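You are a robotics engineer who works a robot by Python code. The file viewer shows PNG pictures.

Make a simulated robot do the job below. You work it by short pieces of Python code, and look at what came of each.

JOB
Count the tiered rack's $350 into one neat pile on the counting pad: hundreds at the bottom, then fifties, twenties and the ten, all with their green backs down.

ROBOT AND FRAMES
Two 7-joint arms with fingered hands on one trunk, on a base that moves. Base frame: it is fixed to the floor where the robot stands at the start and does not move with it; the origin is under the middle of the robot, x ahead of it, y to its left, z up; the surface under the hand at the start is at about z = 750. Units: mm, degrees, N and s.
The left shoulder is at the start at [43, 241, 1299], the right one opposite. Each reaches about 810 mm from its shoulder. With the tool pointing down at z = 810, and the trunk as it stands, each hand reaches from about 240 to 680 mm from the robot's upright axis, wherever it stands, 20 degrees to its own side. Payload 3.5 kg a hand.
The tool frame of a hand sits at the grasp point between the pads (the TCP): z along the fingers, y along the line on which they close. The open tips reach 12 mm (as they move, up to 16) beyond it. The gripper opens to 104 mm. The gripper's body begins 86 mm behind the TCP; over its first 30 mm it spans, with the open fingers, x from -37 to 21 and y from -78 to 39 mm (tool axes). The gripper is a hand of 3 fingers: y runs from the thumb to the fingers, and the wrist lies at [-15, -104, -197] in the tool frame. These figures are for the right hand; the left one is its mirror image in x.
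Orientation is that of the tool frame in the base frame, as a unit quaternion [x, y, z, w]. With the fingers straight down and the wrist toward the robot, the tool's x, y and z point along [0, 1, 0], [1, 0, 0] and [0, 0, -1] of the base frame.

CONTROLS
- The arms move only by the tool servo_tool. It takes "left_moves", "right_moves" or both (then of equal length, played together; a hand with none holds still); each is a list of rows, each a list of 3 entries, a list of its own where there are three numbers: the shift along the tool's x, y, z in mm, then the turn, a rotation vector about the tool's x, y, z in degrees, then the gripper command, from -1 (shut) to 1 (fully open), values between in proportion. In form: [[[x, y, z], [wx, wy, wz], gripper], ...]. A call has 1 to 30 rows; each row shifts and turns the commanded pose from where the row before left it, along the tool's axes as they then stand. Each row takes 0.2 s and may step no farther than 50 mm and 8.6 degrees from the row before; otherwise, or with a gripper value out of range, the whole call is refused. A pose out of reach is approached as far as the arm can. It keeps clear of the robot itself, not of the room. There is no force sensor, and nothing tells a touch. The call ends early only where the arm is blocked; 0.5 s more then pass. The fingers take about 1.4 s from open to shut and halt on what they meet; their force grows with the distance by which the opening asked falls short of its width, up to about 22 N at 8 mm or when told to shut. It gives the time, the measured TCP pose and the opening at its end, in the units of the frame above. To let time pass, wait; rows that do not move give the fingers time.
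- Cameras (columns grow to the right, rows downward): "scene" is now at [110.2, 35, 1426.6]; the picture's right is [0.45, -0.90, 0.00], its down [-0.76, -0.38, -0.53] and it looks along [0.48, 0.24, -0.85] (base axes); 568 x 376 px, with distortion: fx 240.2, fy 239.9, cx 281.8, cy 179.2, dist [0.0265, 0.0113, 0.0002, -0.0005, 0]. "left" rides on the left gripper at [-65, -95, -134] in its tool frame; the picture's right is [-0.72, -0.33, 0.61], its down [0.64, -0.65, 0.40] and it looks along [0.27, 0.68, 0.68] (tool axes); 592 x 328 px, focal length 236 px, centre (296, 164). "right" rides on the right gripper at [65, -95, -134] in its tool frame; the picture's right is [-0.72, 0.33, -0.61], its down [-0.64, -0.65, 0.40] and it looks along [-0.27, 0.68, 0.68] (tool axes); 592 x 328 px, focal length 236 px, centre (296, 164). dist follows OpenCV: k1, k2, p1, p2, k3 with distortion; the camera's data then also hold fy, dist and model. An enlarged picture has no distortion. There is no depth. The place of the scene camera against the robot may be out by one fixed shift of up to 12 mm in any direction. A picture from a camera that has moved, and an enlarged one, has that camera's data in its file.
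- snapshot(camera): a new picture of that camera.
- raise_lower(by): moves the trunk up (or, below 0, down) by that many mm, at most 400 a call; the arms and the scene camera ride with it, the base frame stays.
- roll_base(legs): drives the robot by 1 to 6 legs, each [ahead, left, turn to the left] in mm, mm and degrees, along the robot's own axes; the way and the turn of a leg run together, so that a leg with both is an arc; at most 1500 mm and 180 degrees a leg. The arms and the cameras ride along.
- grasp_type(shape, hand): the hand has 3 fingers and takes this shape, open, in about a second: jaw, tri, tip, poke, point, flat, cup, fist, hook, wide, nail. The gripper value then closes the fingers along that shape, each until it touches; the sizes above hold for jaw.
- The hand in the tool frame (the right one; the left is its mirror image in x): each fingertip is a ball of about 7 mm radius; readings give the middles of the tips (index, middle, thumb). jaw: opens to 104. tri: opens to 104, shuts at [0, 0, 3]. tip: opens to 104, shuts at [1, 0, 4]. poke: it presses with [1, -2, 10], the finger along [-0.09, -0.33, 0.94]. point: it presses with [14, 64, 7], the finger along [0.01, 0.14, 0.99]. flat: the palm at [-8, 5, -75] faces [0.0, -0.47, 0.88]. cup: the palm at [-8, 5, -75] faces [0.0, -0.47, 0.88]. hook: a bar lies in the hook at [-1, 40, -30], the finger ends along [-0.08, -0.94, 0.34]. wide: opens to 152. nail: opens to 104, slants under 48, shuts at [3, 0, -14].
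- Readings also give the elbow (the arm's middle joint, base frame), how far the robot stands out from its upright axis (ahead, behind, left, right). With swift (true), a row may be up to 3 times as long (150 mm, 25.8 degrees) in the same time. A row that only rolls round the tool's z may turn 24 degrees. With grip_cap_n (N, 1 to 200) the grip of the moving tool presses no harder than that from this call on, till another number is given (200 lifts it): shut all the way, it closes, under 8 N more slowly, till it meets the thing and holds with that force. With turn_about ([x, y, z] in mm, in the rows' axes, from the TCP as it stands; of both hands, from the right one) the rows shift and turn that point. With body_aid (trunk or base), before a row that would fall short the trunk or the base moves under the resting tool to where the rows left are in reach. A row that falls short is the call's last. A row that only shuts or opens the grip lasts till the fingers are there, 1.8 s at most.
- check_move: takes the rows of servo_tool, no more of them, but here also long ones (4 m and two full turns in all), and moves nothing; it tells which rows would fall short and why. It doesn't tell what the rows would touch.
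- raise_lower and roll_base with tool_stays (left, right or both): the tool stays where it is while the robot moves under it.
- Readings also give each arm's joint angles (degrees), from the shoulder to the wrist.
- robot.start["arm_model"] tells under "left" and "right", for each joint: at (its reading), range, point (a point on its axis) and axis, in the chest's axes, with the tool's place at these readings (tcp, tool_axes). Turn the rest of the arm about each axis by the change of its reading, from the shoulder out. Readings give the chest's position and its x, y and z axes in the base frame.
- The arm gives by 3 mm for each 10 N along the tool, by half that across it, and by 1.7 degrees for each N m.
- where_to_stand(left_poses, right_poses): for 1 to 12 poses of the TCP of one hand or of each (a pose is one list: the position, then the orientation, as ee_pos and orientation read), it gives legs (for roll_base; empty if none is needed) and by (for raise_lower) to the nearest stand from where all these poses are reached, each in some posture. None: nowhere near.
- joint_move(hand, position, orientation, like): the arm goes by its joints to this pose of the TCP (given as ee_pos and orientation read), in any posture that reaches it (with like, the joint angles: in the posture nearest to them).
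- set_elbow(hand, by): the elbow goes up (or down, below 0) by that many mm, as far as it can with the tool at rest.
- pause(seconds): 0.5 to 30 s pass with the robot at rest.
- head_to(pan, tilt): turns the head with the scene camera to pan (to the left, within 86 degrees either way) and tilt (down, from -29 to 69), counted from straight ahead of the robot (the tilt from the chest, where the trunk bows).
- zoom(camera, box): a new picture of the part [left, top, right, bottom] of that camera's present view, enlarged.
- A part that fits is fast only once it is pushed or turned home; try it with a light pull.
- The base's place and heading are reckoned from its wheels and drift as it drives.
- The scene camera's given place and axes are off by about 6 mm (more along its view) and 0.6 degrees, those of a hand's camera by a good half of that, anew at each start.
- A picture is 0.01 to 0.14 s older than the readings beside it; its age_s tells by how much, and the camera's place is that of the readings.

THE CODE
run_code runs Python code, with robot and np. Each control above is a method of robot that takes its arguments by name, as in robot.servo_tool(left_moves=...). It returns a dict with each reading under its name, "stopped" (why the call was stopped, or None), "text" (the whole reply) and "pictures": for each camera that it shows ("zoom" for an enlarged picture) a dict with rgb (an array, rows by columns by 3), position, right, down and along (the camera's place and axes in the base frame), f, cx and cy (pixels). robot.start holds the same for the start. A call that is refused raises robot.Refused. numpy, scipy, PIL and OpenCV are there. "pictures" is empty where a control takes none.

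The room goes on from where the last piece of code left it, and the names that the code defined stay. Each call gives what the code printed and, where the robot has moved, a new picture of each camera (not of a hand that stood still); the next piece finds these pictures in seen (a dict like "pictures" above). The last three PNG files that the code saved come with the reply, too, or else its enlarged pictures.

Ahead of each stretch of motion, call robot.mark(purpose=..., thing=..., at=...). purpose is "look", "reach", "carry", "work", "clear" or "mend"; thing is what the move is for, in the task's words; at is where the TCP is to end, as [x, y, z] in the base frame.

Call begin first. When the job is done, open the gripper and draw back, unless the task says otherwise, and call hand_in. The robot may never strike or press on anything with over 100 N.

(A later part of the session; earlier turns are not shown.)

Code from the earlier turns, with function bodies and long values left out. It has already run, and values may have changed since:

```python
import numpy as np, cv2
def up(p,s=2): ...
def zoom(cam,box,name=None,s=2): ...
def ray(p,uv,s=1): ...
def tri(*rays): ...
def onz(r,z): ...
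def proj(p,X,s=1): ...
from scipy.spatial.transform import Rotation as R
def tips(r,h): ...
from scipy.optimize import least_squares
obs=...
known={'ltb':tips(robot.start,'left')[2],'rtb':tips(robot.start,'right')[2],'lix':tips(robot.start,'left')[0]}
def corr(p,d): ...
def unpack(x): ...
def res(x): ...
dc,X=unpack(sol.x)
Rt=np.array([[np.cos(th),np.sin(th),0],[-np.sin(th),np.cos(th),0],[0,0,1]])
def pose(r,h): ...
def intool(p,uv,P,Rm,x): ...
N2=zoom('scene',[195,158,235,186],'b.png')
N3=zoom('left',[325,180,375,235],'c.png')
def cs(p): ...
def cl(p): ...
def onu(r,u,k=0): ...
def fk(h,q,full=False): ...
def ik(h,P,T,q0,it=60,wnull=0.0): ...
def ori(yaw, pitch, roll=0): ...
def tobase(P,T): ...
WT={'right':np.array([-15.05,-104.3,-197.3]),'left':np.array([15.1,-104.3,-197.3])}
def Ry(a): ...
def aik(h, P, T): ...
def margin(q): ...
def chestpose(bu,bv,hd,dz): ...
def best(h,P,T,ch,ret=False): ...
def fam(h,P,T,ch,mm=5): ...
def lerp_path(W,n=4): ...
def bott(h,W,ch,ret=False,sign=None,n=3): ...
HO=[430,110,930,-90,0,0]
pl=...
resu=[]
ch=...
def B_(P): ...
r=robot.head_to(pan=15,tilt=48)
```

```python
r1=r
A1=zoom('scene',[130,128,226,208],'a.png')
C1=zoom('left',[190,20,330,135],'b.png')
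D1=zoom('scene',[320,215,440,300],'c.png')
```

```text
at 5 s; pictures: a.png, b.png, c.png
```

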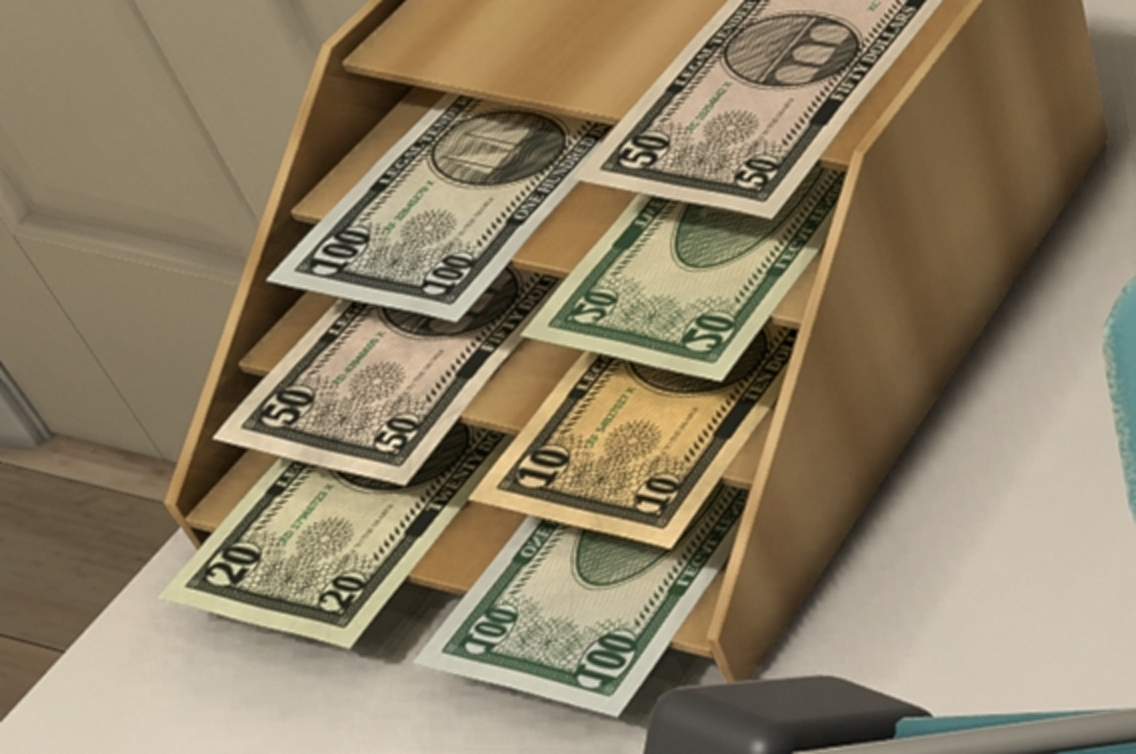

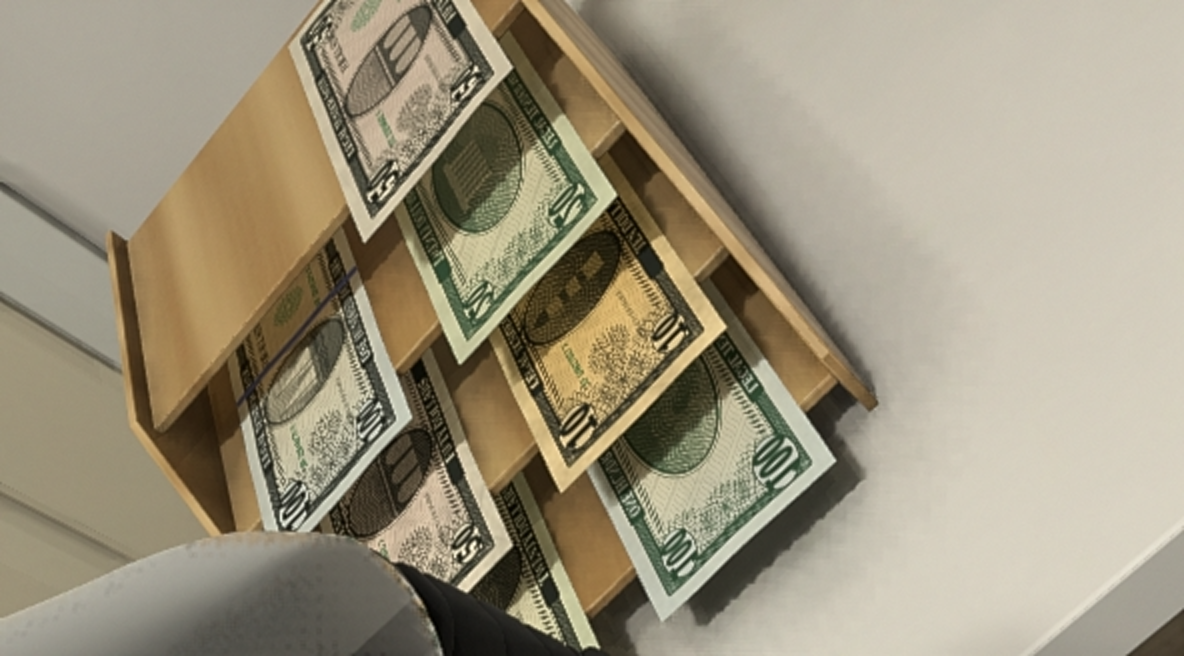

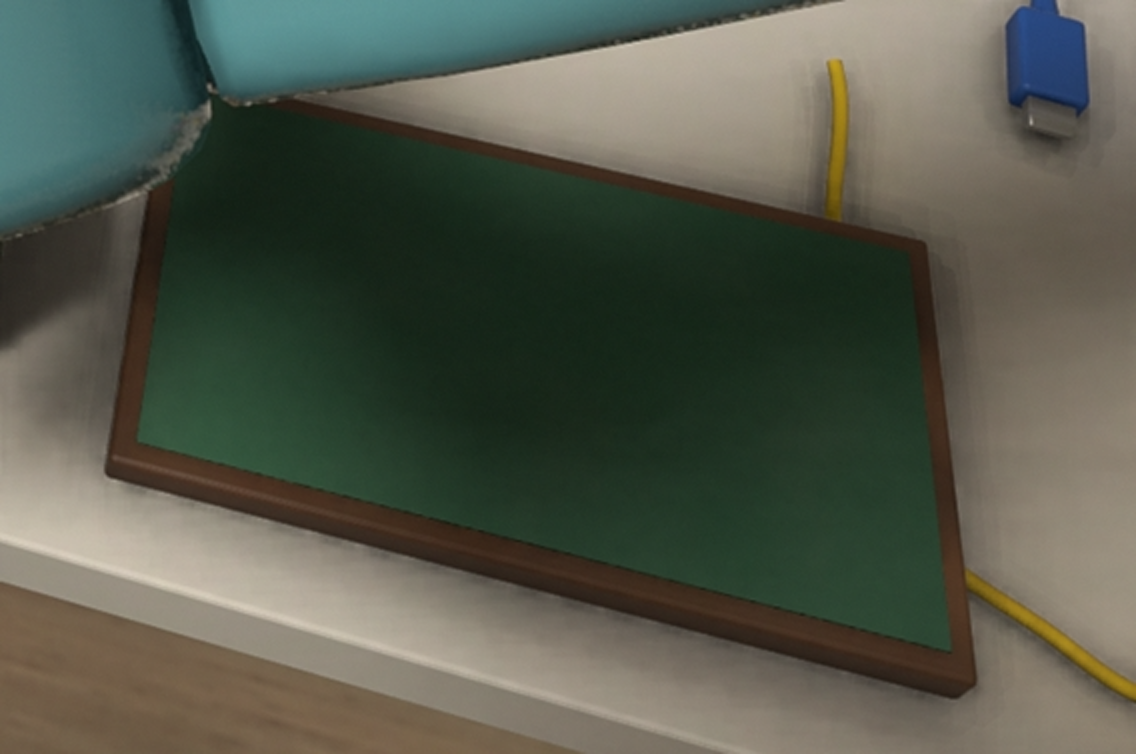

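```python
OBS=[(n,cn,p,uv,0) for n,cn,p,uv in obs]
OBS+=[('sideTop','scene',N2,(675,360),0),('sideTop','left',N3,(688,113),0),('rackFRb2','scene',N2,(722,475),0),('rackFRb2','left',N3,(742,177),0)]
def add(cn,p,d,ep=1):
    for k,uv in d.items(): OBS.append((k,cn,p,uv,ep))
add('scene',A1,{'R50l':(577,179),'R50r':(772,218),'R20l':(521,335),'R20r':(723,382),'R10l':(469,497),'R10r':(670,549),'R100l':(415,662),'R100r':(618,716),'L100l':(267,281),'L100r':(458,320),'L50l':(213,438),'L50r':(405,485),'L20l':(159,597),'L20r':(351,648),'sideTop':(707,637),'rackFRb2':(724,683)})
add('left',C1,{'R50l':(365,242),'R50r':(513,68),'R20l':(460,365),'R20r':(617,194),'R10l':(561,493),'R10r':(727,327),'R100l':(663,621),'R100r':(836,461),'L100r':(413,418),'L50r':(513,546),'R50bl':(288,45),'sideTop':(820,359),'rackFRb2':(870,409)})
add('scene',D1,{'padFL':(138,442),'padFR':(952,652),'padBR':(909,253),'cord':(835,60)})
KN=dict(known)
def corr2(p,cn,ep,g):
    q=corr(p,g[cn]);
    if cn=='scene': q['position']=q['position']+(g['shift'] if ep==0 else R.from_euler('z',17.4,degrees=True).apply(g['shift']))
    if ep==0:
        Rz_=R.from_euler('z',g['odo'][2],degrees=True).as_matrix()
        q['position']=Rz_@q['position']+np.r_[g['odo'][:2],0]
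        for k in ('right','down','along'): q[k]=Rz_@q[k]
    return q
XW={k:v for k,v in X.items() if k not in KN};GP=None
def bundle(verbose=True):
    global GP,XW
    nm=sorted({o[0] for o in OBS}-set(KN))
    def unp(x):
        g={'scene':x[:6],'left':x[6:12],'right':x[12:18],'shift':x[18:21],'odo':x[21:24]}
        Xx={n:x[24+3*i:27+3*i] for i,n in enumerate(nm)};return g,Xx
    def rs(x):
        g,Xx=unp(x);r=[];cache={}
        for n,cn,p,uv,ep in OBS:
            if id(p) not in cache: cache[id(p)]=corr2(p,cn,ep,g)
            if n in KN:
                Pk=KN[n]
                if ep==0: Pk=R.from_euler('z',g['odo'][2],degrees=True).apply(Pk)+np.r_[g['odo'][:2],0]
                r+=list((proj(cache[id(p)],Pk,2)[0]-uv)/10)
            else: r+=list((proj(cache[id(p)],Xx[n],2)[0]-uv)/(2.0 if not n.startswith(('box','disp','scr','side','rack')) else 3))
        r+=list(g['scene']/[3,3,5,.4,.4,.4])+list(g['left']/[2,2,3,.25,.25,.25])+list(g['right']/[2,2,3,.25,.25,.25])+list(g['shift']/6)+list(g['odo']/[4,4,.5])
        for n in ['boxFLb','padFLb','rackFRb','rackFRb2','tabF2']: r.append((Xx[n][2]-Xx['tabFL'][2])/1)
        r.append((Xx['tabFL'][2]-750)/4)
        for n in ['padBL','padFR','padBR']: r.append((Xx[n][2]-Xx['padFL'][2])/.3)
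        for gg in (['R50l','R50r','R50bl','R50br'],['R20l','R20r','L100l','L100r'],['R10l','R10r','L50l','L50r'],['R100l','R100r','L20l','L20r']):
            for n in gg[1:]: r.append((Xx[n][2]-Xx[gg[0]][2])/.5)
        return np.array(r)
    x0=np.zeros(24+3*len(nm))
    if GP is not None: x0[:24]=np.r_[GP['scene'],GP['left'],GP['right'],GP['shift'],GP['odo']]
    for i,n in enumerate(nm):
        o=[o for o in OBS if o[0]==n][0];x0[24+3*i:27+3*i]=XW[n] if n in XW else onz(ray(o[2],o[3],2),770)
    s=least_squares(rs,x0,max_nfev=15);GP,XW=unp(s.x)
    cov=np.linalg.inv(s.jac.T@s.jac);sd=np.sqrt(np.diag(cov))
    print('cost',round(s.cost,1),len(s.fun)-len(x0),{k:np.round(v,2).tolist() for k,v in GP.items()})
    if verbose:
        for i,n in enumerate(nm): print(n,Rt@XW[n],sd[24+3*i:27+3*i])
def cc(p,cn): return corr2(p,cn,1,GP)
bundle()
```

```text
cost 31.3 121 {'scene': [-1.28, -0.9, 6.91, 0.13, -0.3, 0.24], 'left': [0.55, -0.1, -0.5, -0.23, 0.03, -0.2], 'right': [2.65, 1.06, 1.41, -0.07, 0.14, 0.19], 'shift': [5.21, 4.45, -3.3], 'odo': [-3.37, 0.69, -0.05]}
L100l [583.5 443.3 820.6] [1.7 2.1 1.8]
L100r [582.2 377.7 820.4] [1.7 1.8 1.8]
L20l [499.6 445.1 768.8] [1.7 2.1 1.9]
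L20r [497.8 379.1 768.8] [1.7 1.8 1.9]
L50l [542.  444.9 794. ] [1.7 2.1 1.9]
L50r [539.6 378.7 793.9] [1.7 1.8 1.8]
R100l [497.8 357.4 768.8] [1.6 1.8 1.9]
R100r [495.8 291.8 768.7] [1.6 1.6 1.9]
R10l [539.9 357.1 794. ] [1.7 1.8 1.8]
R10r [537.8 290.8 794. ] [1.6 1.6 1.8]
R20l [581.8 355.8 820.6] [1.7 1.8 1.8]
R20r [579.9 289.5 820.7] [1.6 1.6 1.8]
R50bl [781.2 350.6 846.8] [2.4 2.2 1.9]
R50br [779.8 284.9 846.5] [2.4 2.1 1.9]
R50l [623.6 354.1 846.5] [1.7 1.8 1.8]
R50r [622.1 288.5 846.5] [1.7 1.7 1.8]
boxFL [450.6  35.9 821.6] [1.6 1.3 2.4]
boxFLb [449.6  37.3 751.2] [1.7 1.4 2.2]
boxFR [450.4 -58.9 822.7] [1.8 1.4 2.4]
cord [ 600.6 -280.6  756.3] [4.3 2.2 4.7]
dispTL [520.6  38.1 956.8] [1.7 1.3 1.9]
lab [447.6 -11.1 788.2] [1.6 1.3 2.3]
padBL [ 539.  -103.2  763.6] [2.2 1.4 2.3]
padBR [ 537.8 -291.4  763.6] [2.6 1.9 2.3]
padFL [ 435.  -102.4  763.6] [1.7 1.3 2.3]
padFLb [429.9 -97.2 751. ] [1.7 1.4 2.2]
padFR [ 433.9 -290.4  763.6] [2.1 1.9 2.3]
rackFRb [522.6 275.9 751. ] [2.  2.  2.3]
rackFRb2 [522.8 277.3 750.9] [1.7 1.7 2. ]
rackTRf [635.6 265.7 867. ] [6.5 7.  9. ]
scrBL [517.8  34.  917.4] [1.8 1.3 2.1]
sideTop [521.3 275.8 778. ] [1.7 1.7 2. ]
tabF2 [414.1 120.9 751. ] [1.6 1.5 2.3]
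tabFL [423.2 477.5 751. ] [1.8 2.2 2.1]
at 5 s; pictures: none, as the robot has not moved
```

```python
from scipy.spatial.transform import Slerp
from scipy.interpolate import PchipInterpolator
state=dict(r1)
GR={'left':1.0,'right':1.0}
def cur(h):
    P,T=pose(state,h);return Rt@P,Rt@T
def ypr(T):
    z=T[:,2];yaw=np.degrees(np.arctan2(z[1],z[0]));pit=np.degrees(-np.arcsin(z[2]))
    D_=ori(yaw,pit).T@T;return np.array([yaw,pit,np.degrees(np.arctan2(D_[1,0],D_[0,0]))])
def gv(gap): return float(np.clip(gap/52-1,-1,1))
def dense(h,W,smooth=True):
    # W: list of (P,T,grip); returns dense samples from the present pose
    P0,T0=cur(h);Ps=[P0]+[np.array(w[0],float) for w in W];Ts=[T0]+[w[1] for w in W];Gs=[GR[h]]+[w[2] for w in W]
    Rs=R.from_matrix(np.array(Ts));s=[0]
    for i in range(1,len(Ps)):
        s.append(s[-1]+max(np.linalg.norm(Ps[i]-Ps[i-1])/45,np.degrees((Rs[i]*Rs[i-1].inv()).magnitude())/8,1e-3))
    s=np.array(s);t=np.linspace(0,s[-1],400)
    Pd=PchipInterpolator(s,np.array(Ps))(t) if smooth and len(Ps)>2 else np.array([np.interp(t,s,np.array(Ps)[:,k]) for k in range(3)]).T
    return Pd,Slerp(s,Rs)(t),np.interp(t,s,Gs)
def nrows(dn,step=40,ang=8.0):
    Pd,Rd,G=dn;cst=np.maximum(np.linalg.norm(np.diff(Pd,axis=0),axis=1)/step,np.degrees((Rd[1:]*Rd[:-1].inv()).magnitude())/ang)
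    return np.r_[0,np.cumsum(cst+1e-9)]
def mkrows(h,W,step=40,ang=8.0,n=None,smooth=True):
    dn=dense(h,W,smooth);Pd,Rd,G=dn;cum=nrows(dn,step,ang)
    n=max(n or 1,int(np.ceil(cum[-1]-1e-6)))
    tt=np.interp(np.linspace(0,cum[-1],n+1),cum,np.arange(len(cum)));ii=np.arange(len(cum))
    Pn=np.array([np.interp(tt,ii,Pd[:,k]) for k in range(3)]).T;Rn=Slerp(ii,Rd)(np.clip(tt,0,ii[-1]));Gn=np.interp(tt,ii,G)
    rows=[]
    for i in range(n):
        rows.append([Rn[i].inv().apply(Pn[i+1]-Pn[i]).tolist(),np.degrees((Rn[i].inv()*Rn[i+1]).as_rotvec()).tolist(),float(Gn[i+1])])
    return rows
def show(h):
    P,T=cur(h);print(h,'P',P,'ypr',ypr(T),'gap',state[h+'_finger_gap'],'q',np.round(state[h+'_joint angles']).tolist(),'elb',(Rt@state[h+'_elbow']).round())
def go(left=None,right=None,check=False,step=40,ang=8.0,n=None,hold=0,smooth=True,**kw):
    global state
    hs={h:W for h,W in (('left',left),('right',right)) if W}
    nn=max(len(mkrows(h,W,step,ang,n,smooth)) for h,W in hs.items())
    rows={h:mkrows(h,W,step,ang,nn,smooth) for h,W in hs.items()}
    for h in rows: rows[h]+=[[[0,0,0],[0,0,0],rows[h][-1][2]]]*hold
    nn+=hold
    if check:
        print(nn,'rows;',robot.check_move(**{h+'_moves':v[:30] for h,v in rows.items()})['text']);return
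    for k in range(0,nn,30):
        r=robot.servo_tool(**{h+'_moves':v[k:k+30] for h,v in rows.items()},**kw);state=r
        if r['stopped']: print('STOPPED',r['stopped']);break
    for h in hs:
        GR[h]=rows[h][-1][2];show(h)
        e=np.linalg.norm(cur(h)[0]-np.array(hs[h][-1][0]))
        if e>2: print('  off by',round(e,1),r['text'][:300])
    return r
FA=np.array([0,0.602,0.798])
def rollpath(h,P1,T1,g1,sign,m=6,lift=0):
    # wrist on a straight line, turning about the flange axis the chosen way round
    P0,T0=cur(h);W0=P0+T0@WT[h];W1=np.array(P1)+T1@WT[h];a0,a1=T0@FA,T1@FA
    sw=np.cross(a0,a1);sw=sw/np.linalg.norm(sw)*np.arccos(a0@a1/(FA@FA))
    D_=(R.from_rotvec(sw).as_matrix()@T0).T@T1;an=R.from_matrix(D_).as_rotvec()@FA/np.linalg.norm(FA)
    if an*sign<0: an+=2*np.pi*sign
    out=[]
    for t in np.linspace(0,1,m+1)[1:]:
        T=R.from_rotvec(sw*t).as_matrix()@T0@R.from_rotvec(FA/np.linalg.norm(FA)*an*t).as_matrix()
        out.append((W0+(W1-W0)*t-T@WT[h]+[0,0,lift*np.sin(np.pi*t)],T,GR[h]+(g1-GR[h])*t))
    print('turn',np.degrees(an));return out
for sg in (-1,1):
    W=rollpath('left',[535,410,845],ori(-1,15),gv(22),sg,lift=15)
    print(np.array([w[0] for w in W]).round().tolist());go(left=W,check=True)
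```

```text
turn -178.95460870490732
[[333.0, 321.0, 872.0], [379.0, 322.0, 877.0], [427.0, 334.0, 879.0], [470.0, 354.0, 875.0], [507.0, 382.0, 864.0], [535.0, 410.0, 845.0]]
23 rows; every row is in reach
left fingertips at the last pose, as now bent (base frame): [[375.0, 555.0, 788.0], [380.0, 539.0, 787.0], [405.0, 557.0, 901.0]]
turn 181.04539129509268
[[320.0, 356.0, 864.0], [358.0, 384.0, 862.0], [402.0, 405.0, 862.0], [449.0, 416.0, 860.0], [495.0, 417.0, 855.0], [535.0, 410.0, 845.0]]
23 rows; every row is in reach
left fingertips at the last pose, as now bent (base frame): [[375.0, 555.0, 788.0], [380.0, 539.0, 787.0], [405.0, 557.0, 901.0]]
at 5 s; pictures: scene
```

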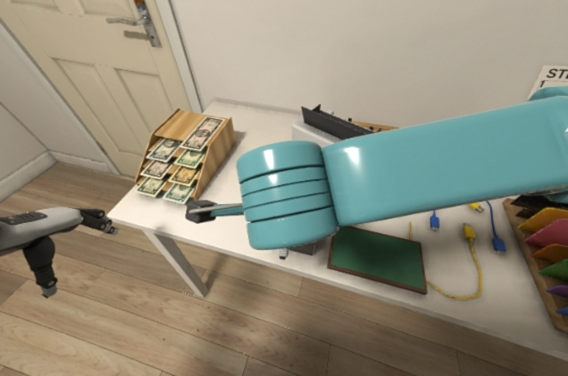

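```python
robot.mark(purpose='reach',thing='the face-up hundred in the tiered rack',at=B_([594,410,822]))
W=rollpath('left',[548,410,836],ori(-1,15),gv(22),-1,lift=22)
r=go(left=W);print(r['left_fingertips'],r['chest position'])
A2=zoom('scene',[110,100,240,215],'a.png')
C2=zoom('left',[170,110,430,300],'b.png')
```

```text
turn -178.95460870490732
left P [548.6 408.4 835.6] ypr [-0.8 15.2  0.1] gap 25.2 q [27.0, 10.0, 40.0, 101.0, 22.0, -91.0, 143.0] elb [198. 224. 875.]
[[-5.7, 16.1, 2.9], [10.3, 18.5, 3.3], [-0.3, -14.9, 2.2]] [97.1, -62.5, 1152.1]
at 10 s; pictures: scene, left, a.png, b.png
```

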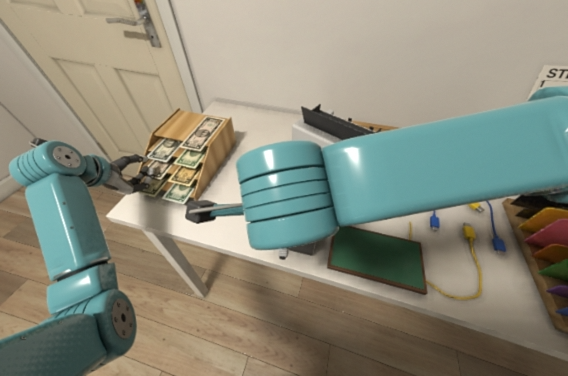

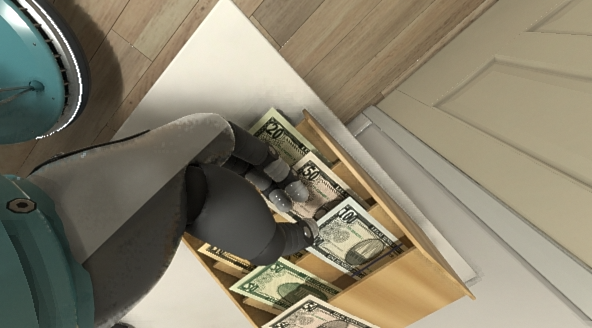

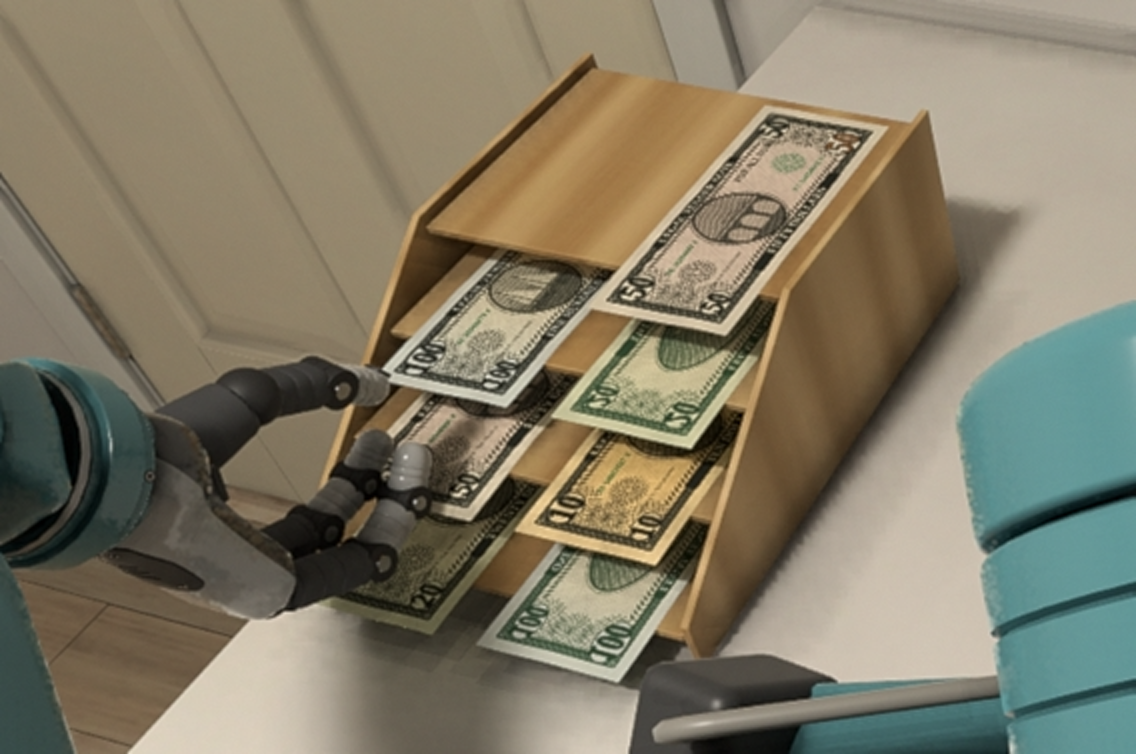

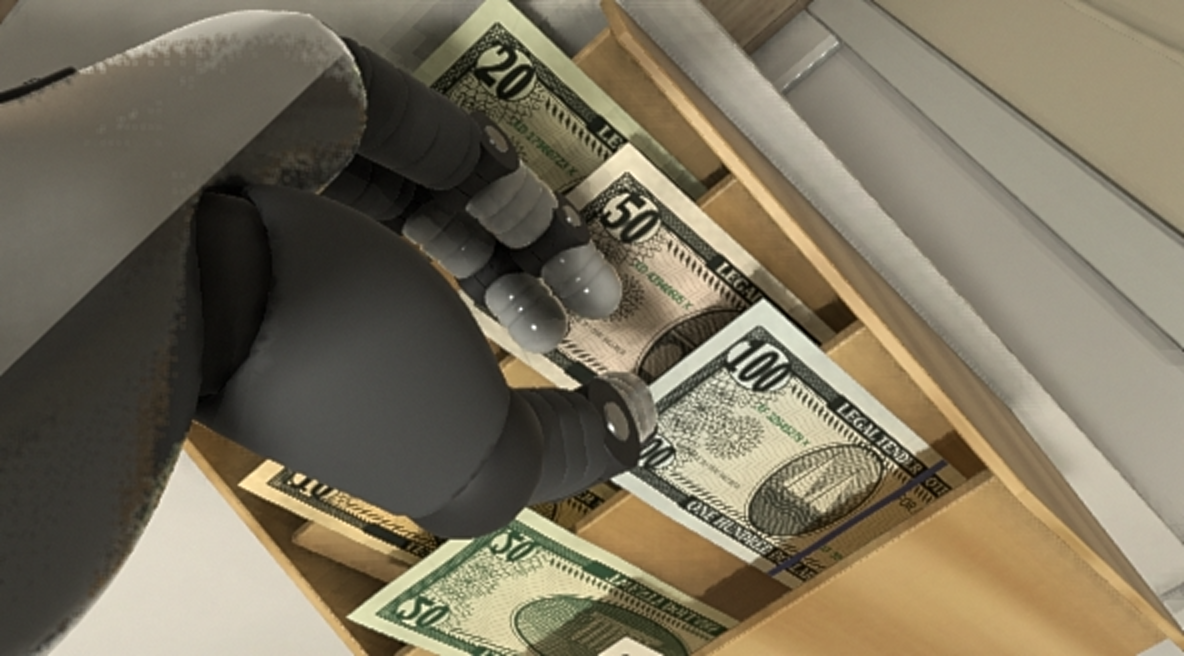

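```python
add('left',C2,{'L100l':(763,299),'L50l':(631,144),'R20r':(348,619),'R20l':(524,507),'R10r':(239,485)})
add('scene',A2,{'L100l':(383,369),'L100r':(507,407),'R50l':(588,305),'R50r':(726,336),'R50bl':(766,105),'R50br':(888,126),'R100l':(478,643),'R100r':(619,683),'R20l':(552,416),'R20r':(691,450),'R10l':(516,530),'R10r':(655,566),'L20r':(433,635),'L50r':(470,522)})
tp=tips(state,'left');KN.update({'t2i':tp[0],'t2m':tp[1]})
add('scene',A2,{'t2i':(413,461),'t2m':(376,447)});add('left',C2,{'t2i':(591,290),'t2m':(537,321)})
bundle(False)
for n in ['L100l','L100r','L50l','L20r','R100l','R100r','R20l','R50l','tabFL','padFL','padFR','padBR']: print(n,Rt@XW[n])
PL,TL=pose(state,'left')
for n,a_,b_ in [('PIP',(381,562),(497,142)),('DIP',(421,499),(568,216)),('thIP',(344,389),(618,420))]:
    Xp,e=tri(ray(cc(A2,'scene'),a_,2),ray(cc(C2,'left'),b_,2));print(n,TL.T@(Xp-PL),np.round(e,1),Rt@Xp)
print(proj(cc(A2,'scene'),tp,2),proj(cc(C2,'left'),tp,2))
```

```text
cost 96.0 167 {'scene': [-0.43, -3.07, 7.69, 0.15, -0.11, 0.28], 'left': [1.74, -2.49, -1.87, -0.16, -0.01, -0.14], 'right': [3.62, 1.56, 0.67, -0.1, 0.28, 0.17], 'shift': [2.18, 4.81, -3.22], 'odo': [-3.35, 0.65, -0.08]}
L100l [582.9 438.9 822.8]
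L100r [581.6 374.2 822.7]
L50l [540.9 440.4 796.8]
L20r [497.4 375.7 771.1]
R100l [497.5 354.2 771.3]
R100r [495.2 288.7 771.2]
R20l [582.3 352.8 822.9]
R50l [622.6 350.6 849. ]
tabFL [423.1 473.6 753.6]
padFL [ 433.9 -103.9  766.4]
padFR [ 432.4 -291.5  766.4]
padBR [ 536.2 -292.8  766.4]
PIP [ -4.8  61.7 -10.7] [1.2 1.2] [522.2 413.7 778.9]
DIP [-3.2 47.1 14.9] [0.8 0.8] [550.7 411.6 786.3]
thIP [ -3.4 -20.1  -6.5] [1.5 1.5] [547.6 411.8 856.7]
[[378.1 451.2]
 [413.4 463.2]
 [370.  388.6]] [[588.3 283.8]
 [537.2 318. ]
 [617.8 410.1]]
at 10 s; pictures: none, as the robot has not moved
```

```python
OBS=[o for o in OBS if o[0] not in('t2i','t2m')]
add('scene',A2,{'t2m':(413,461),'t2i':(376,447)});add('left',C2,{'t2i':(591,290),'t2m':(537,321)})
bundle(False)
for n in ['L100l','L100r','L50l','L20r','R100l','R100r','R20l','R50l','tabFL','padFL','padFR','padBR']: print(n,Rt@XW[n])
for n,a_,x in [('mPIP',(381,562),19),('mDIP',(421,499),18),('thIP',(344,389),9)]: print(n,intool(cc(A2,'scene'),a_,PL,TL,x))
for n,a_,x in [('iPIP',(497,142),-14),('iDIP',(568,216),-13),('thIP',(618,420),-9)]: print(n,intool(cc(C2,'left'),a_,PL,TL,x))
print(proj(cc(A2,'scene'),tp,2),proj(cc(C2,'left'),tp,2))
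for n,cn,p,uv,ep in OBS:
    if p is C2 or p is A2:
        print(n,cn,proj(cc(p,cn),XW.get(n,KN.get(n)),2)[0]-uv,end='; ')
```

```text
cost 81.2 167 {'scene': [-0.45, -3.07, 7.7, 0.15, -0.1, 0.27], 'left': [1.74, -2.49, -1.82, -0.16, -0.01, -0.14], 'right': [3.61, 1.55, 0.69, -0.1, 0.28, 0.17], 'shift': [2.18, 4.86, -3.23], 'odo': [-3.37, 0.67, -0.08]}
L100l [583.  438.9 822.8]
L100r [581.6 374.2 822.7]
L50l [540.9 440.4 796.7]
L20r [497.4 375.7 771.1]
R100l [497.5 354.1 771.2]
R100r [495.3 288.7 771.1]
R20l [582.3 352.8 822.8]
R50l [622.6 350.6 848.9]
tabFL [423.2 473.6 753.6]
padFL [ 433.9 -103.9  766.4]
padFR [ 432.4 -291.5  766.4]
padBR [ 536.2 -292.9  766.4]
mPIP [ 19.   42.1 -33.5]
mDIP [18.  29.2 -5.1]
thIP [  9.  -27.2 -18.6]
iPIP [-14.   38.1 -27.9]
iDIP [-13.   26.3  -7.7]
thIP [ -9.  -27.6 -16.5]
[[378.  451.2]
 [413.3 463.1]
 [369.9 388.5]] [[588.3 283.9]
 [537.2 318. ]
 [617.7 410.2]]
L100l left [3.9 3.9]; L50l left [1.5 0.6]; R20r left [0.9 1.4]; R20l left [-7.3 -8.3]; R10r left [0.9 1.3]; L100l scene [-6.7  9. ]; L100r scene [ 0.1 -0.3]; R50l scene [0.9 1.9]; R50r scene [ 0.6 -0.9]; R50bl scene [1.  0.4]; R50br scene [1.6 0.8]; R100l scene [0.9 0.8]; R100r scene [ 0.  -1.8]; R20l scene [ 0.9 -1.8]; R20r scene [ 0.6 -1.9]; R10l scene [-0.4 -0.4]; R10r scene [ 0.4 -1.6]; L20r scene [-0.1 -1.3]; L50r scene [-0.1 -1.5]; t2m scene [0.3 2.1]; t2i scene [2.  4.2]; t2i left [-2.7 -6.1]; t2m left [ 0.2 -3. ];
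at 10 s; pictures: none, as the robot has not moved
```

```python
OBS=[o for o in OBS if not((o[0]=='L100l' and o[2] is A2) or (o[0]=='R20l' and o[2] is C2))]
bundle(False)
for n in ['L100l','L100r','L50l','L20r','R100l','R100r','R20l','R50l','tabFL','padFL','padFR','padBR']: print(n,Rt@XW[n])
E_=Rt@(XW['L100l']+XW['L100r'])/2
r=go(left=[([570,E_[1]+2,E_[2]+9.5],ori(-1,31),gv(22)),([E_[0]+10.5,E_[1]+2,E_[2]+7],ori(-1,31),gv(22))],step=14);print(r['left_fingertips'])
A3=zoom('scene',[120,125,200,195],'a.png')
C3=zoom('left',[240,150,390,270],'b.png')
```

```text
cost 39.4 163 {'scene': [-0.65, -2.9, 8.03, 0.09, -0.13, 0.27], 'left': [1.86, -2.56, -2.1, -0.21, 0.04, -0.17], 'right': [3.58, 1.74, 0.68, -0.14, 0.26, 0.15], 'shift': [2.6, 4.47, -2.81], 'odo': [-3.0, 0.54, -0.06]}
L100l [582.1 439.1 822.7]
L100r [581.2 374.1 822.5]
L50l [540.9 440.5 796.4]
L20r [496.9 375.6 771. ]
R100l [497.1 354.  771.1]
R100r [494.9 288.6 771. ]
R20l [580.7 352.4 822.6]
R50l [622.3 350.6 848.6]
tabFL [422.6 473.3 753.7]
padFL [ 433.6 -103.9  766.6]
padFR [ 432.2 -291.3  766.6]
padBR [ 535.8 -292.6  766.6]
left P [592.7 409.2 830.2] ypr [-1.3 30.9  0. ] gap 21.1 q [41.0, 17.0, 29.0, 83.0, 11.0, -99.0, 149.0] elb [262. 252. 914.]
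[[-6.2, 17.6, 3.8], [10.7, 17.7, 4.2], [0.9, -19.0, 2.6]]
at 12 s; pictures: scene, left, a.png, b.png
```

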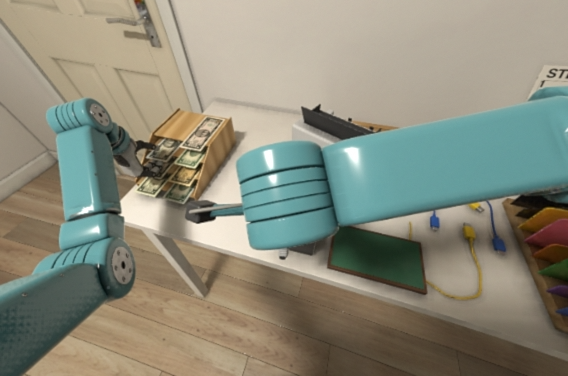

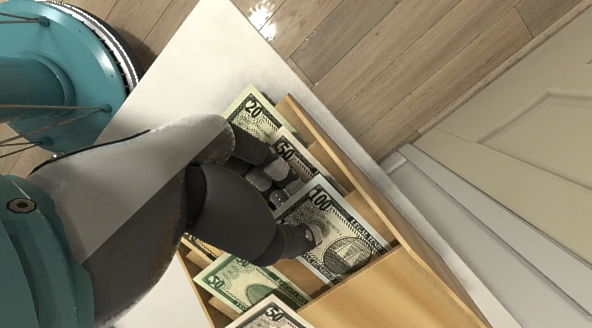

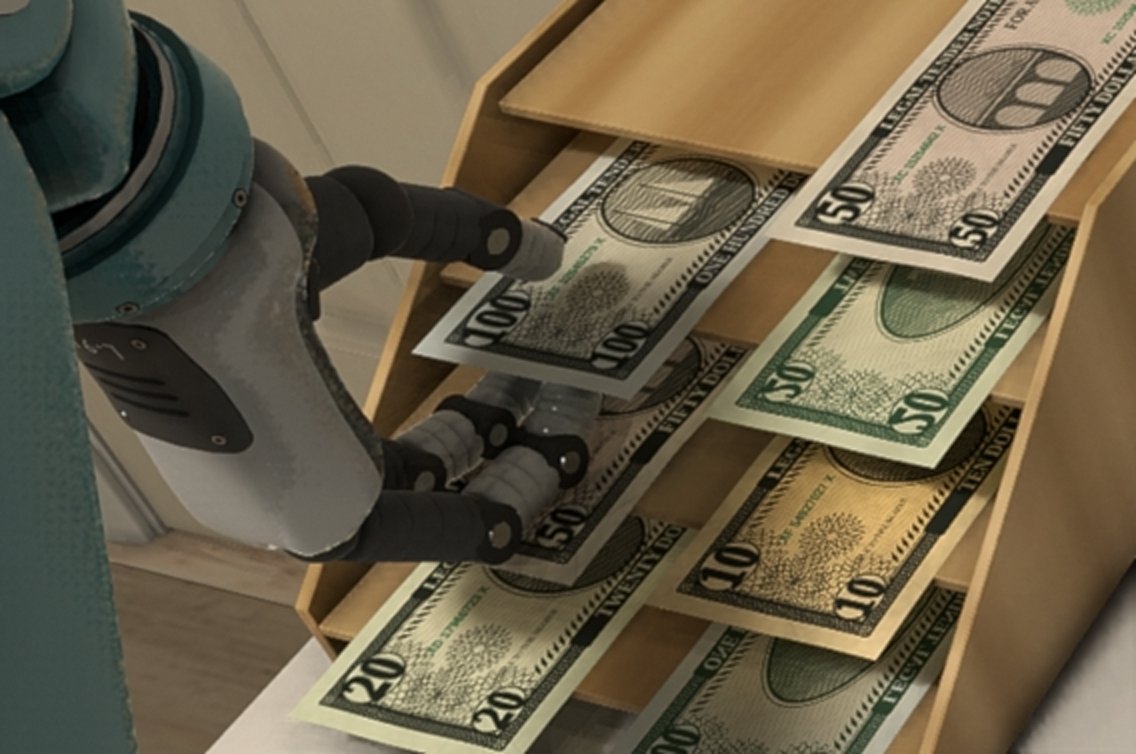

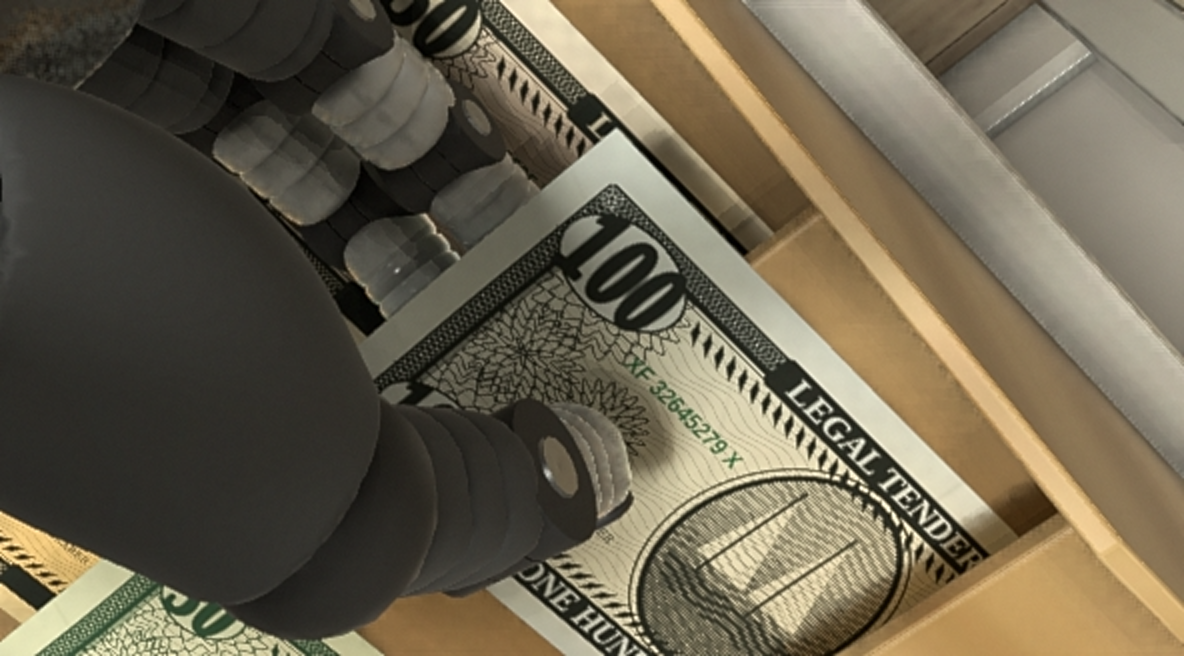

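```python
print(proj(cc(A3,'scene'),np.array([XW[k] for k in ['L100l','L100r','L50r']]),2),proj(cc(C3,'left'),XW['L100l'],2))
def grip(h,g,n=1,**kw):
    global state
    state=robot.servo_tool(**{h+'_moves':[[[0,0,0],[0,0,0],g]]*n},**kw);GR[h]=g;show(h);print(state[h+'_fingertips'],state['stopped']);return state
r=grip('left',-1,2,grip_cap_n=8)
A3=zoom('scene',[120,125,200,195],'a.png')
C3=zoom('left',[240,150,390,270],'b.png')
```

```text
[[412.8 353.1]
 [630.6 399.9]
 [569.4 587.5]] [[608.4 123.4]]
left P [592.7 409.  830. ] ypr [-1.2 30.6  0.1] gap 0.0 q [41.0, 17.0, 29.0, 83.0, 11.0, -99.0, 149.0] elb [261. 252. 916.]
[[-7.0, 4.6, 3.8], [11.1, 2.7, 4.0], [-0.8, -7.8, 5.4]] None
at 13 s; pictures: scene, left, a.png, b.png
```

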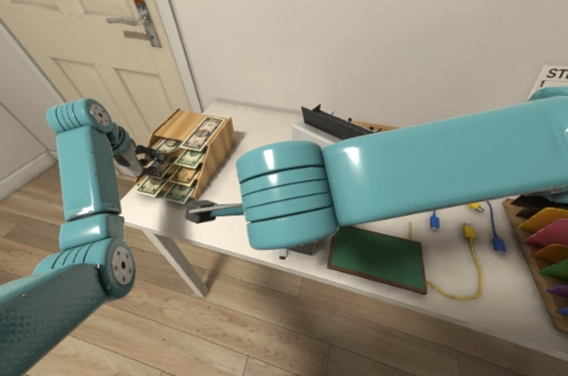

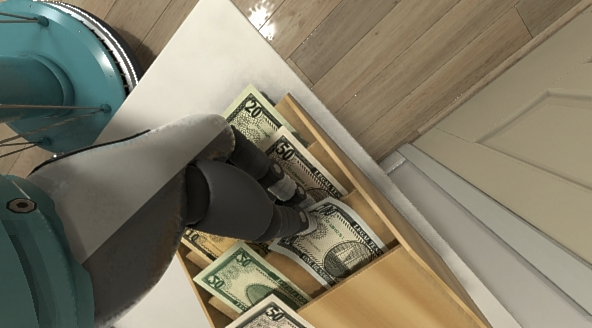

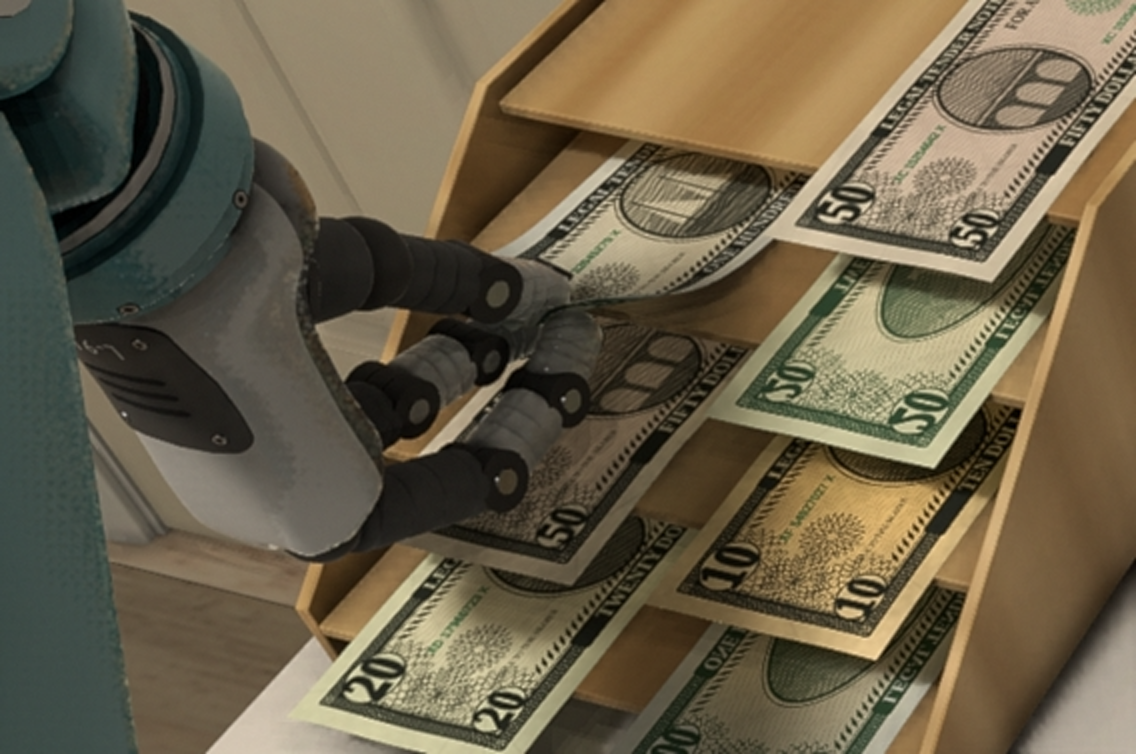

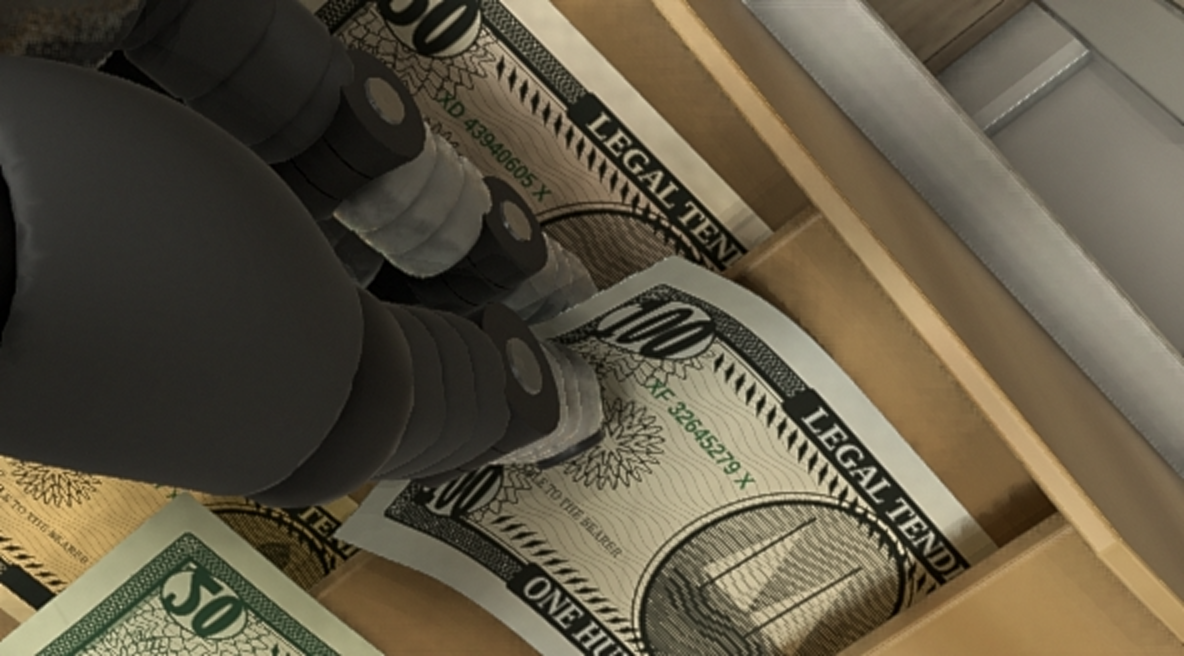

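```python
robot.mark(purpose='carry',thing='the face-up hundred',at=B_([470,390,950]))
W=[([545,409,843],ori(-1,24),-1),([498,408,880],ori(-1,16),-1),([472,395,950],ori(-12,10),-1)]
go(left=W,check=True)
r=go(left=W,step=20);print(r['left_fingertips'])
A4=zoom('scene',[80,60,260,210],'a.png')
C4=zoom('left',[200,120,480,328],'b.png')
```

```text
5 rows; every row is in reach
left fingertips at the last pose, as now bent (base frame): [[335.0, 526.0, 947.0], [336.0, 509.0, 948.0], [337.0, 521.0, 957.0]]
left P [472.2 392.5 948.5] ypr [-12.1  10.2  -0.2] gap 0.0 q [22.0, 21.0, 48.0, 120.0, 46.0, -112.0, 147.0] elb [169. 277. 881.]
  off by 2.9 time: 15.7
left_ee_pos: [331.4, 516.9, 948.5]
left_orientation: [0.569, -0.515, 0.432, -0.474]
left_finger_gap: 0.0
left_shape: jaw
left_fingertips: [[-6.0, 3.5, 3.8], [12.7, 2.4, 3.9], [0.3, -7.3, 4.2]]
left_joint angles: [21.9, 20.6, 48.4, 120.1, 45.5, -111.7, 147.0]
left_elbow: [76.9, 315.1, 881.
[[-6.0, 3.5, 3.8], [12.7, 2.4, 3.9], [0.3, -7.3, 4.2]]
at 16 s; pictures: scene, left, a.png, b.png
```

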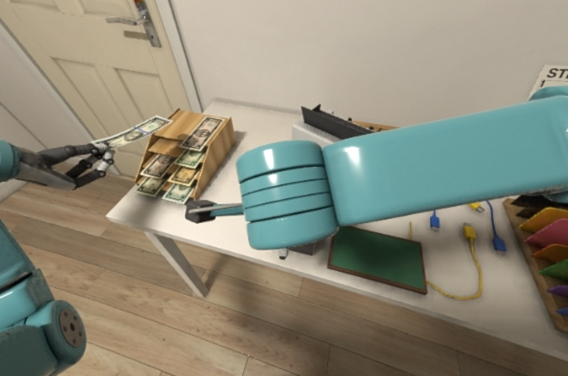

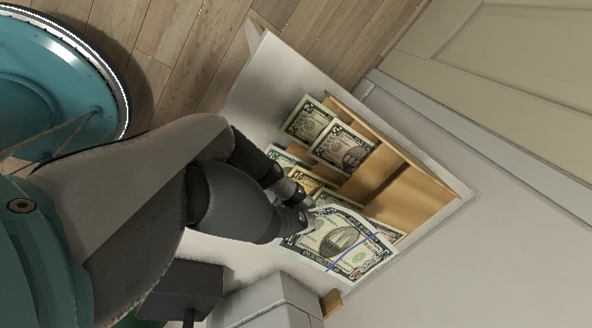

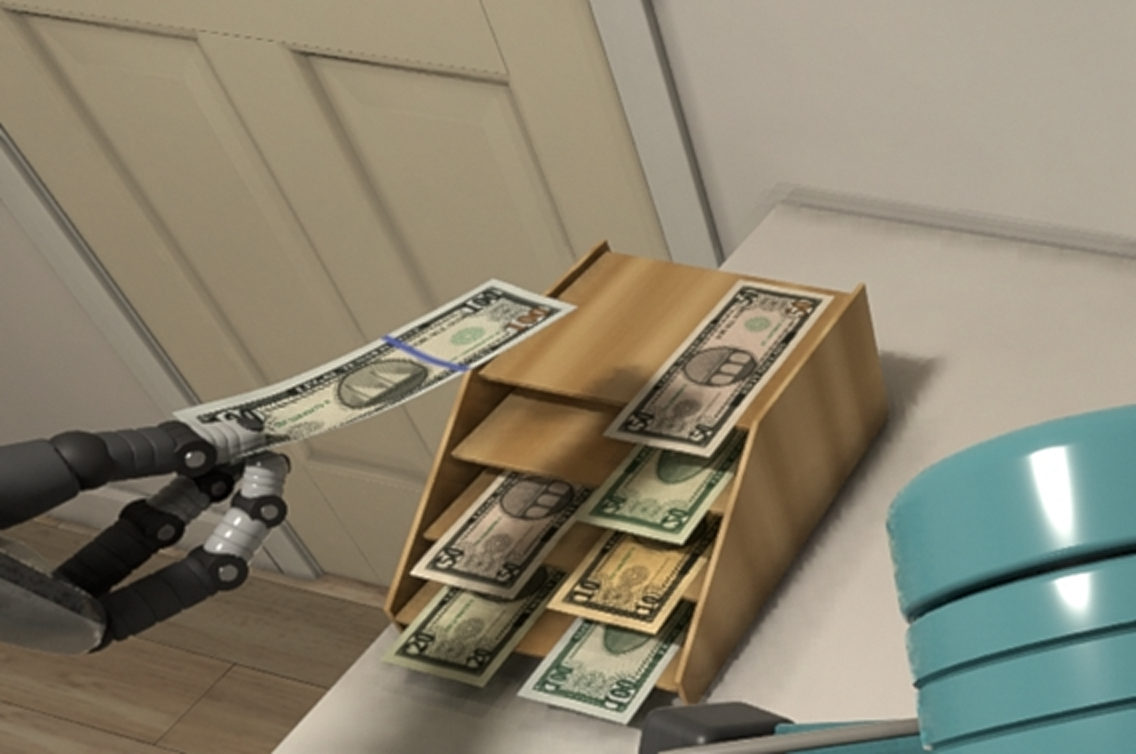

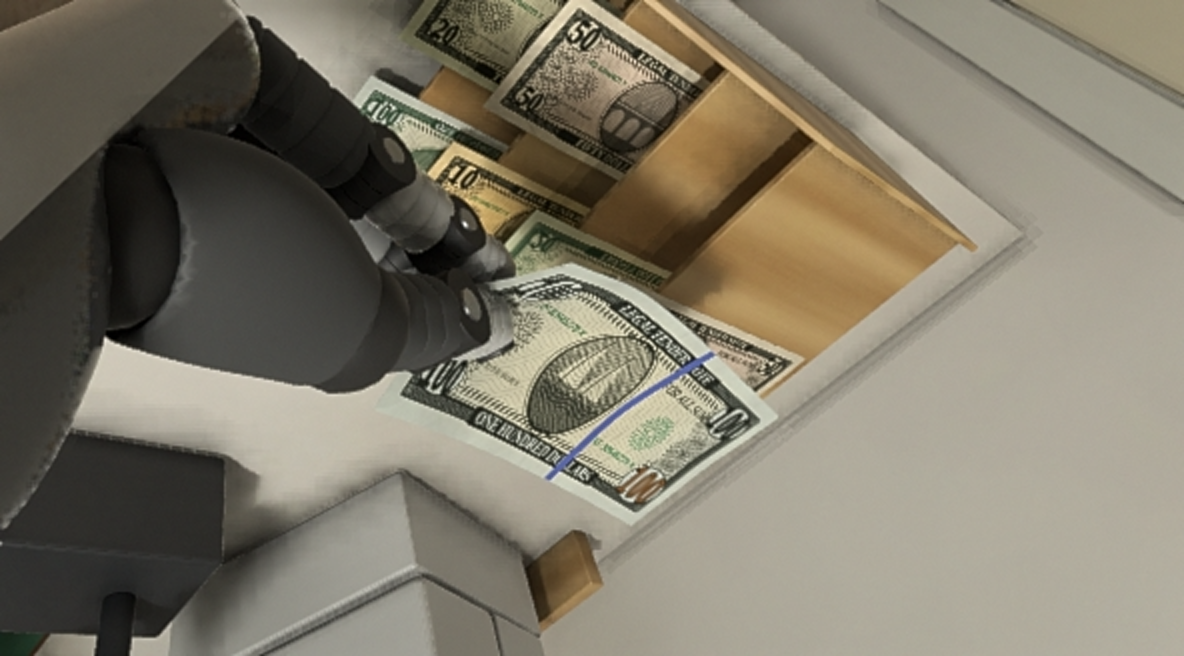

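```python
PL,TL=pose(state,'left')
Q={}
for n,a_,b_ in [('farL',(492,279),(778,416)),('farR',(577,305),(632,526)),('nearL',(173,413),(570,264)),('blueL',(385,339),(713,354)),('blueR',(466,370),(548,478))]:
    Xp,e=tri(ray(cc(A4,'scene'),a_,2),ray(cc(C4,'left'),b_,2));Q[n]=Xp;print(n,TL.T@(Xp-PL),np.round(e,1),Rt@Xp)
print(np.linalg.norm(Q['farL']-Q['farR']),np.linalg.norm(Q['farL']-Q['nearL']))
def chest(): return Rt@np.array(state['chest position']),Rt@np.array(state['chest axes']).T
ch=chest();print(ch[0])
for pit in (40,50,60,75,90):
    print('L left end, pitch',pit);fam('left',[486,-125,785],ori(-90,pit),ch)
for pit in (25,40,55):
    print('R right end, pitch',pit);fam('right',[486,-270,785],ori(90,pit),ch)
for pit in (25,40,55):
    print('L right end, pitch',pit);fam('left',[486,-270,785],ori(90,pit),ch)
```

```text
farL [-19.2 -20.1 149.3] [0.5 0.5] [623.3 379.8 941.7]
farR [ 45.6 -26.4 142.7] [0.7 0.7] [604.6 317.6 949.3]
nearL [-28.2 -15.7  -4.5] [0. 0.] [476.5 420.5 964.6]
blueL [-23.9 -11.7  89.5] [0.3 0.3] [565.4 397.  944. ]
blueR [ 39.2 -17.4  82.3] [0.1 0.1] [546.2 336.6 951.2]
65.4639917400269 154.10726206210583
[  72.9  -88.6 1150.3]
L left end, pitch 40
  fam 0 n 35 best [ 53.  10. -57.  90.  49. -94. 149.] [311. 182. 939.] | low [  36.  -10.  -27.   90.   15. -110.  125.] [243.  87. 892.] | hi z 1195.0
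  fam 1 n 33 best [  77.   18.  -89.   90. -108.   71.  -18.] [ 366.  215. 1032.] | low [  38.   -5.  -32.   90. -157.  108.  -50.] [256. 109. 895.] | hi z 1195.0
L left end, pitch 50
  fam 0 n 21 best [ 61.   7. -65.  85.  50. -99. 155.] [335. 163. 965.] | low [  48.   -2.  -46.   85.   29. -110.  142.] [293. 122. 922.] | hi z 1203.0
  fam 1 n 30 best [  82.   11.  -93.   85. -107.   79.  -14.] [ 378.  182. 1049.] | low [  48.   -2.  -46.   85. -151.  110.  -38.] [293. 122. 922.] | hi z 1203.0
L left end, pitch 60
  fam 0 n 14 best [  68.    2.  -73.   79.   52. -103.  159.] [352. 136. 991.] | low [  61.   -0.  -63.   79.   42. -109.  154.] [334. 124. 966.] | hi z 1196.0
  fam 1 n 25 best [  85.    4.  -96.   79. -106.   87.  -13.] [ 384.  144. 1063.] | low [  61.   -0.  -63.   79. -138.  109.  -26.] [334. 124. 966.] | hi z 1196.0
L left end, pitch 75
  fam 0 n 12 best [  80.   -8.  -91.   65.   64. -105.  164.] [ 369.   83. 1043.] | low [  76.   -8.  -84.   65.   57. -109.  161.] [ 362.   82. 1026.] | hi z 1151.0
  fam 1 n 16 best [  86.   -8. -100.   65. -105.   98.  -14.] [ 377.   80. 1070.] | low [  76.   -8.  -84.   65. -123.  109.  -19.] [ 362.   82. 1026.] | hi z 1151.0
L left end, pitch 90
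R right end, pitch 25
  fam 0 n 28 best [ 78.  56. -96.  97. 100. -51. 121.] [ 269. -564. 1073.] | low [  27.   16.   -2.   97.   47. -109.  105.] [ 204. -414.  878.] | hi z 1153.0
  fam 1 n 28 best [ 73.  56. -88.  97. -83.  54. -58.] [ 263. -564. 1061.] | low [  27.   16.   -2.   97. -133.  109.  -75.] [ 204. -414.  878.] | hi z 1153.0
R right end, pitch 40
  fam 0 n 25 best [ 61.  50. -67. 102.  73. -77. 137.] [ 266. -542. 1019.] | low [  33.   25.  -19.  102.   45. -108.  119.] [ 224. -450.  902.] | hi z 1183.0
  fam 1 n 25 best [ 79.  52. -92. 102. -98.  65. -40.] [ 287. -549. 1072.] | low [  33.   25.  -19.  102. -135.  108.  -61.] [ 224. -450.  902.] | hi z 1183.0
R right end, pitch 55
  fam 0 n 22 best [ 70.  44. -77. 103.  66. -88. 148.] [ 301. -518. 1034.] | low [  44.   31.  -40.  103.   45. -110.  133.] [ 261. -469.  937.] | hi z 1200.0
  fam 1 n 22 best [  91.   44. -105.  103. -103.   73.  -27.] [ 326. -517. 1102.] | low [  44.   31.  -40.  103. -135.  110.  -47.] [ 261. -469.  937.] | hi z 1200.0
L right end, pitch 25
  none
L right end, pitch 40
  none
L right end, pitch 55
  none
at 16 s; pictures: none, as the robot has not moved
```

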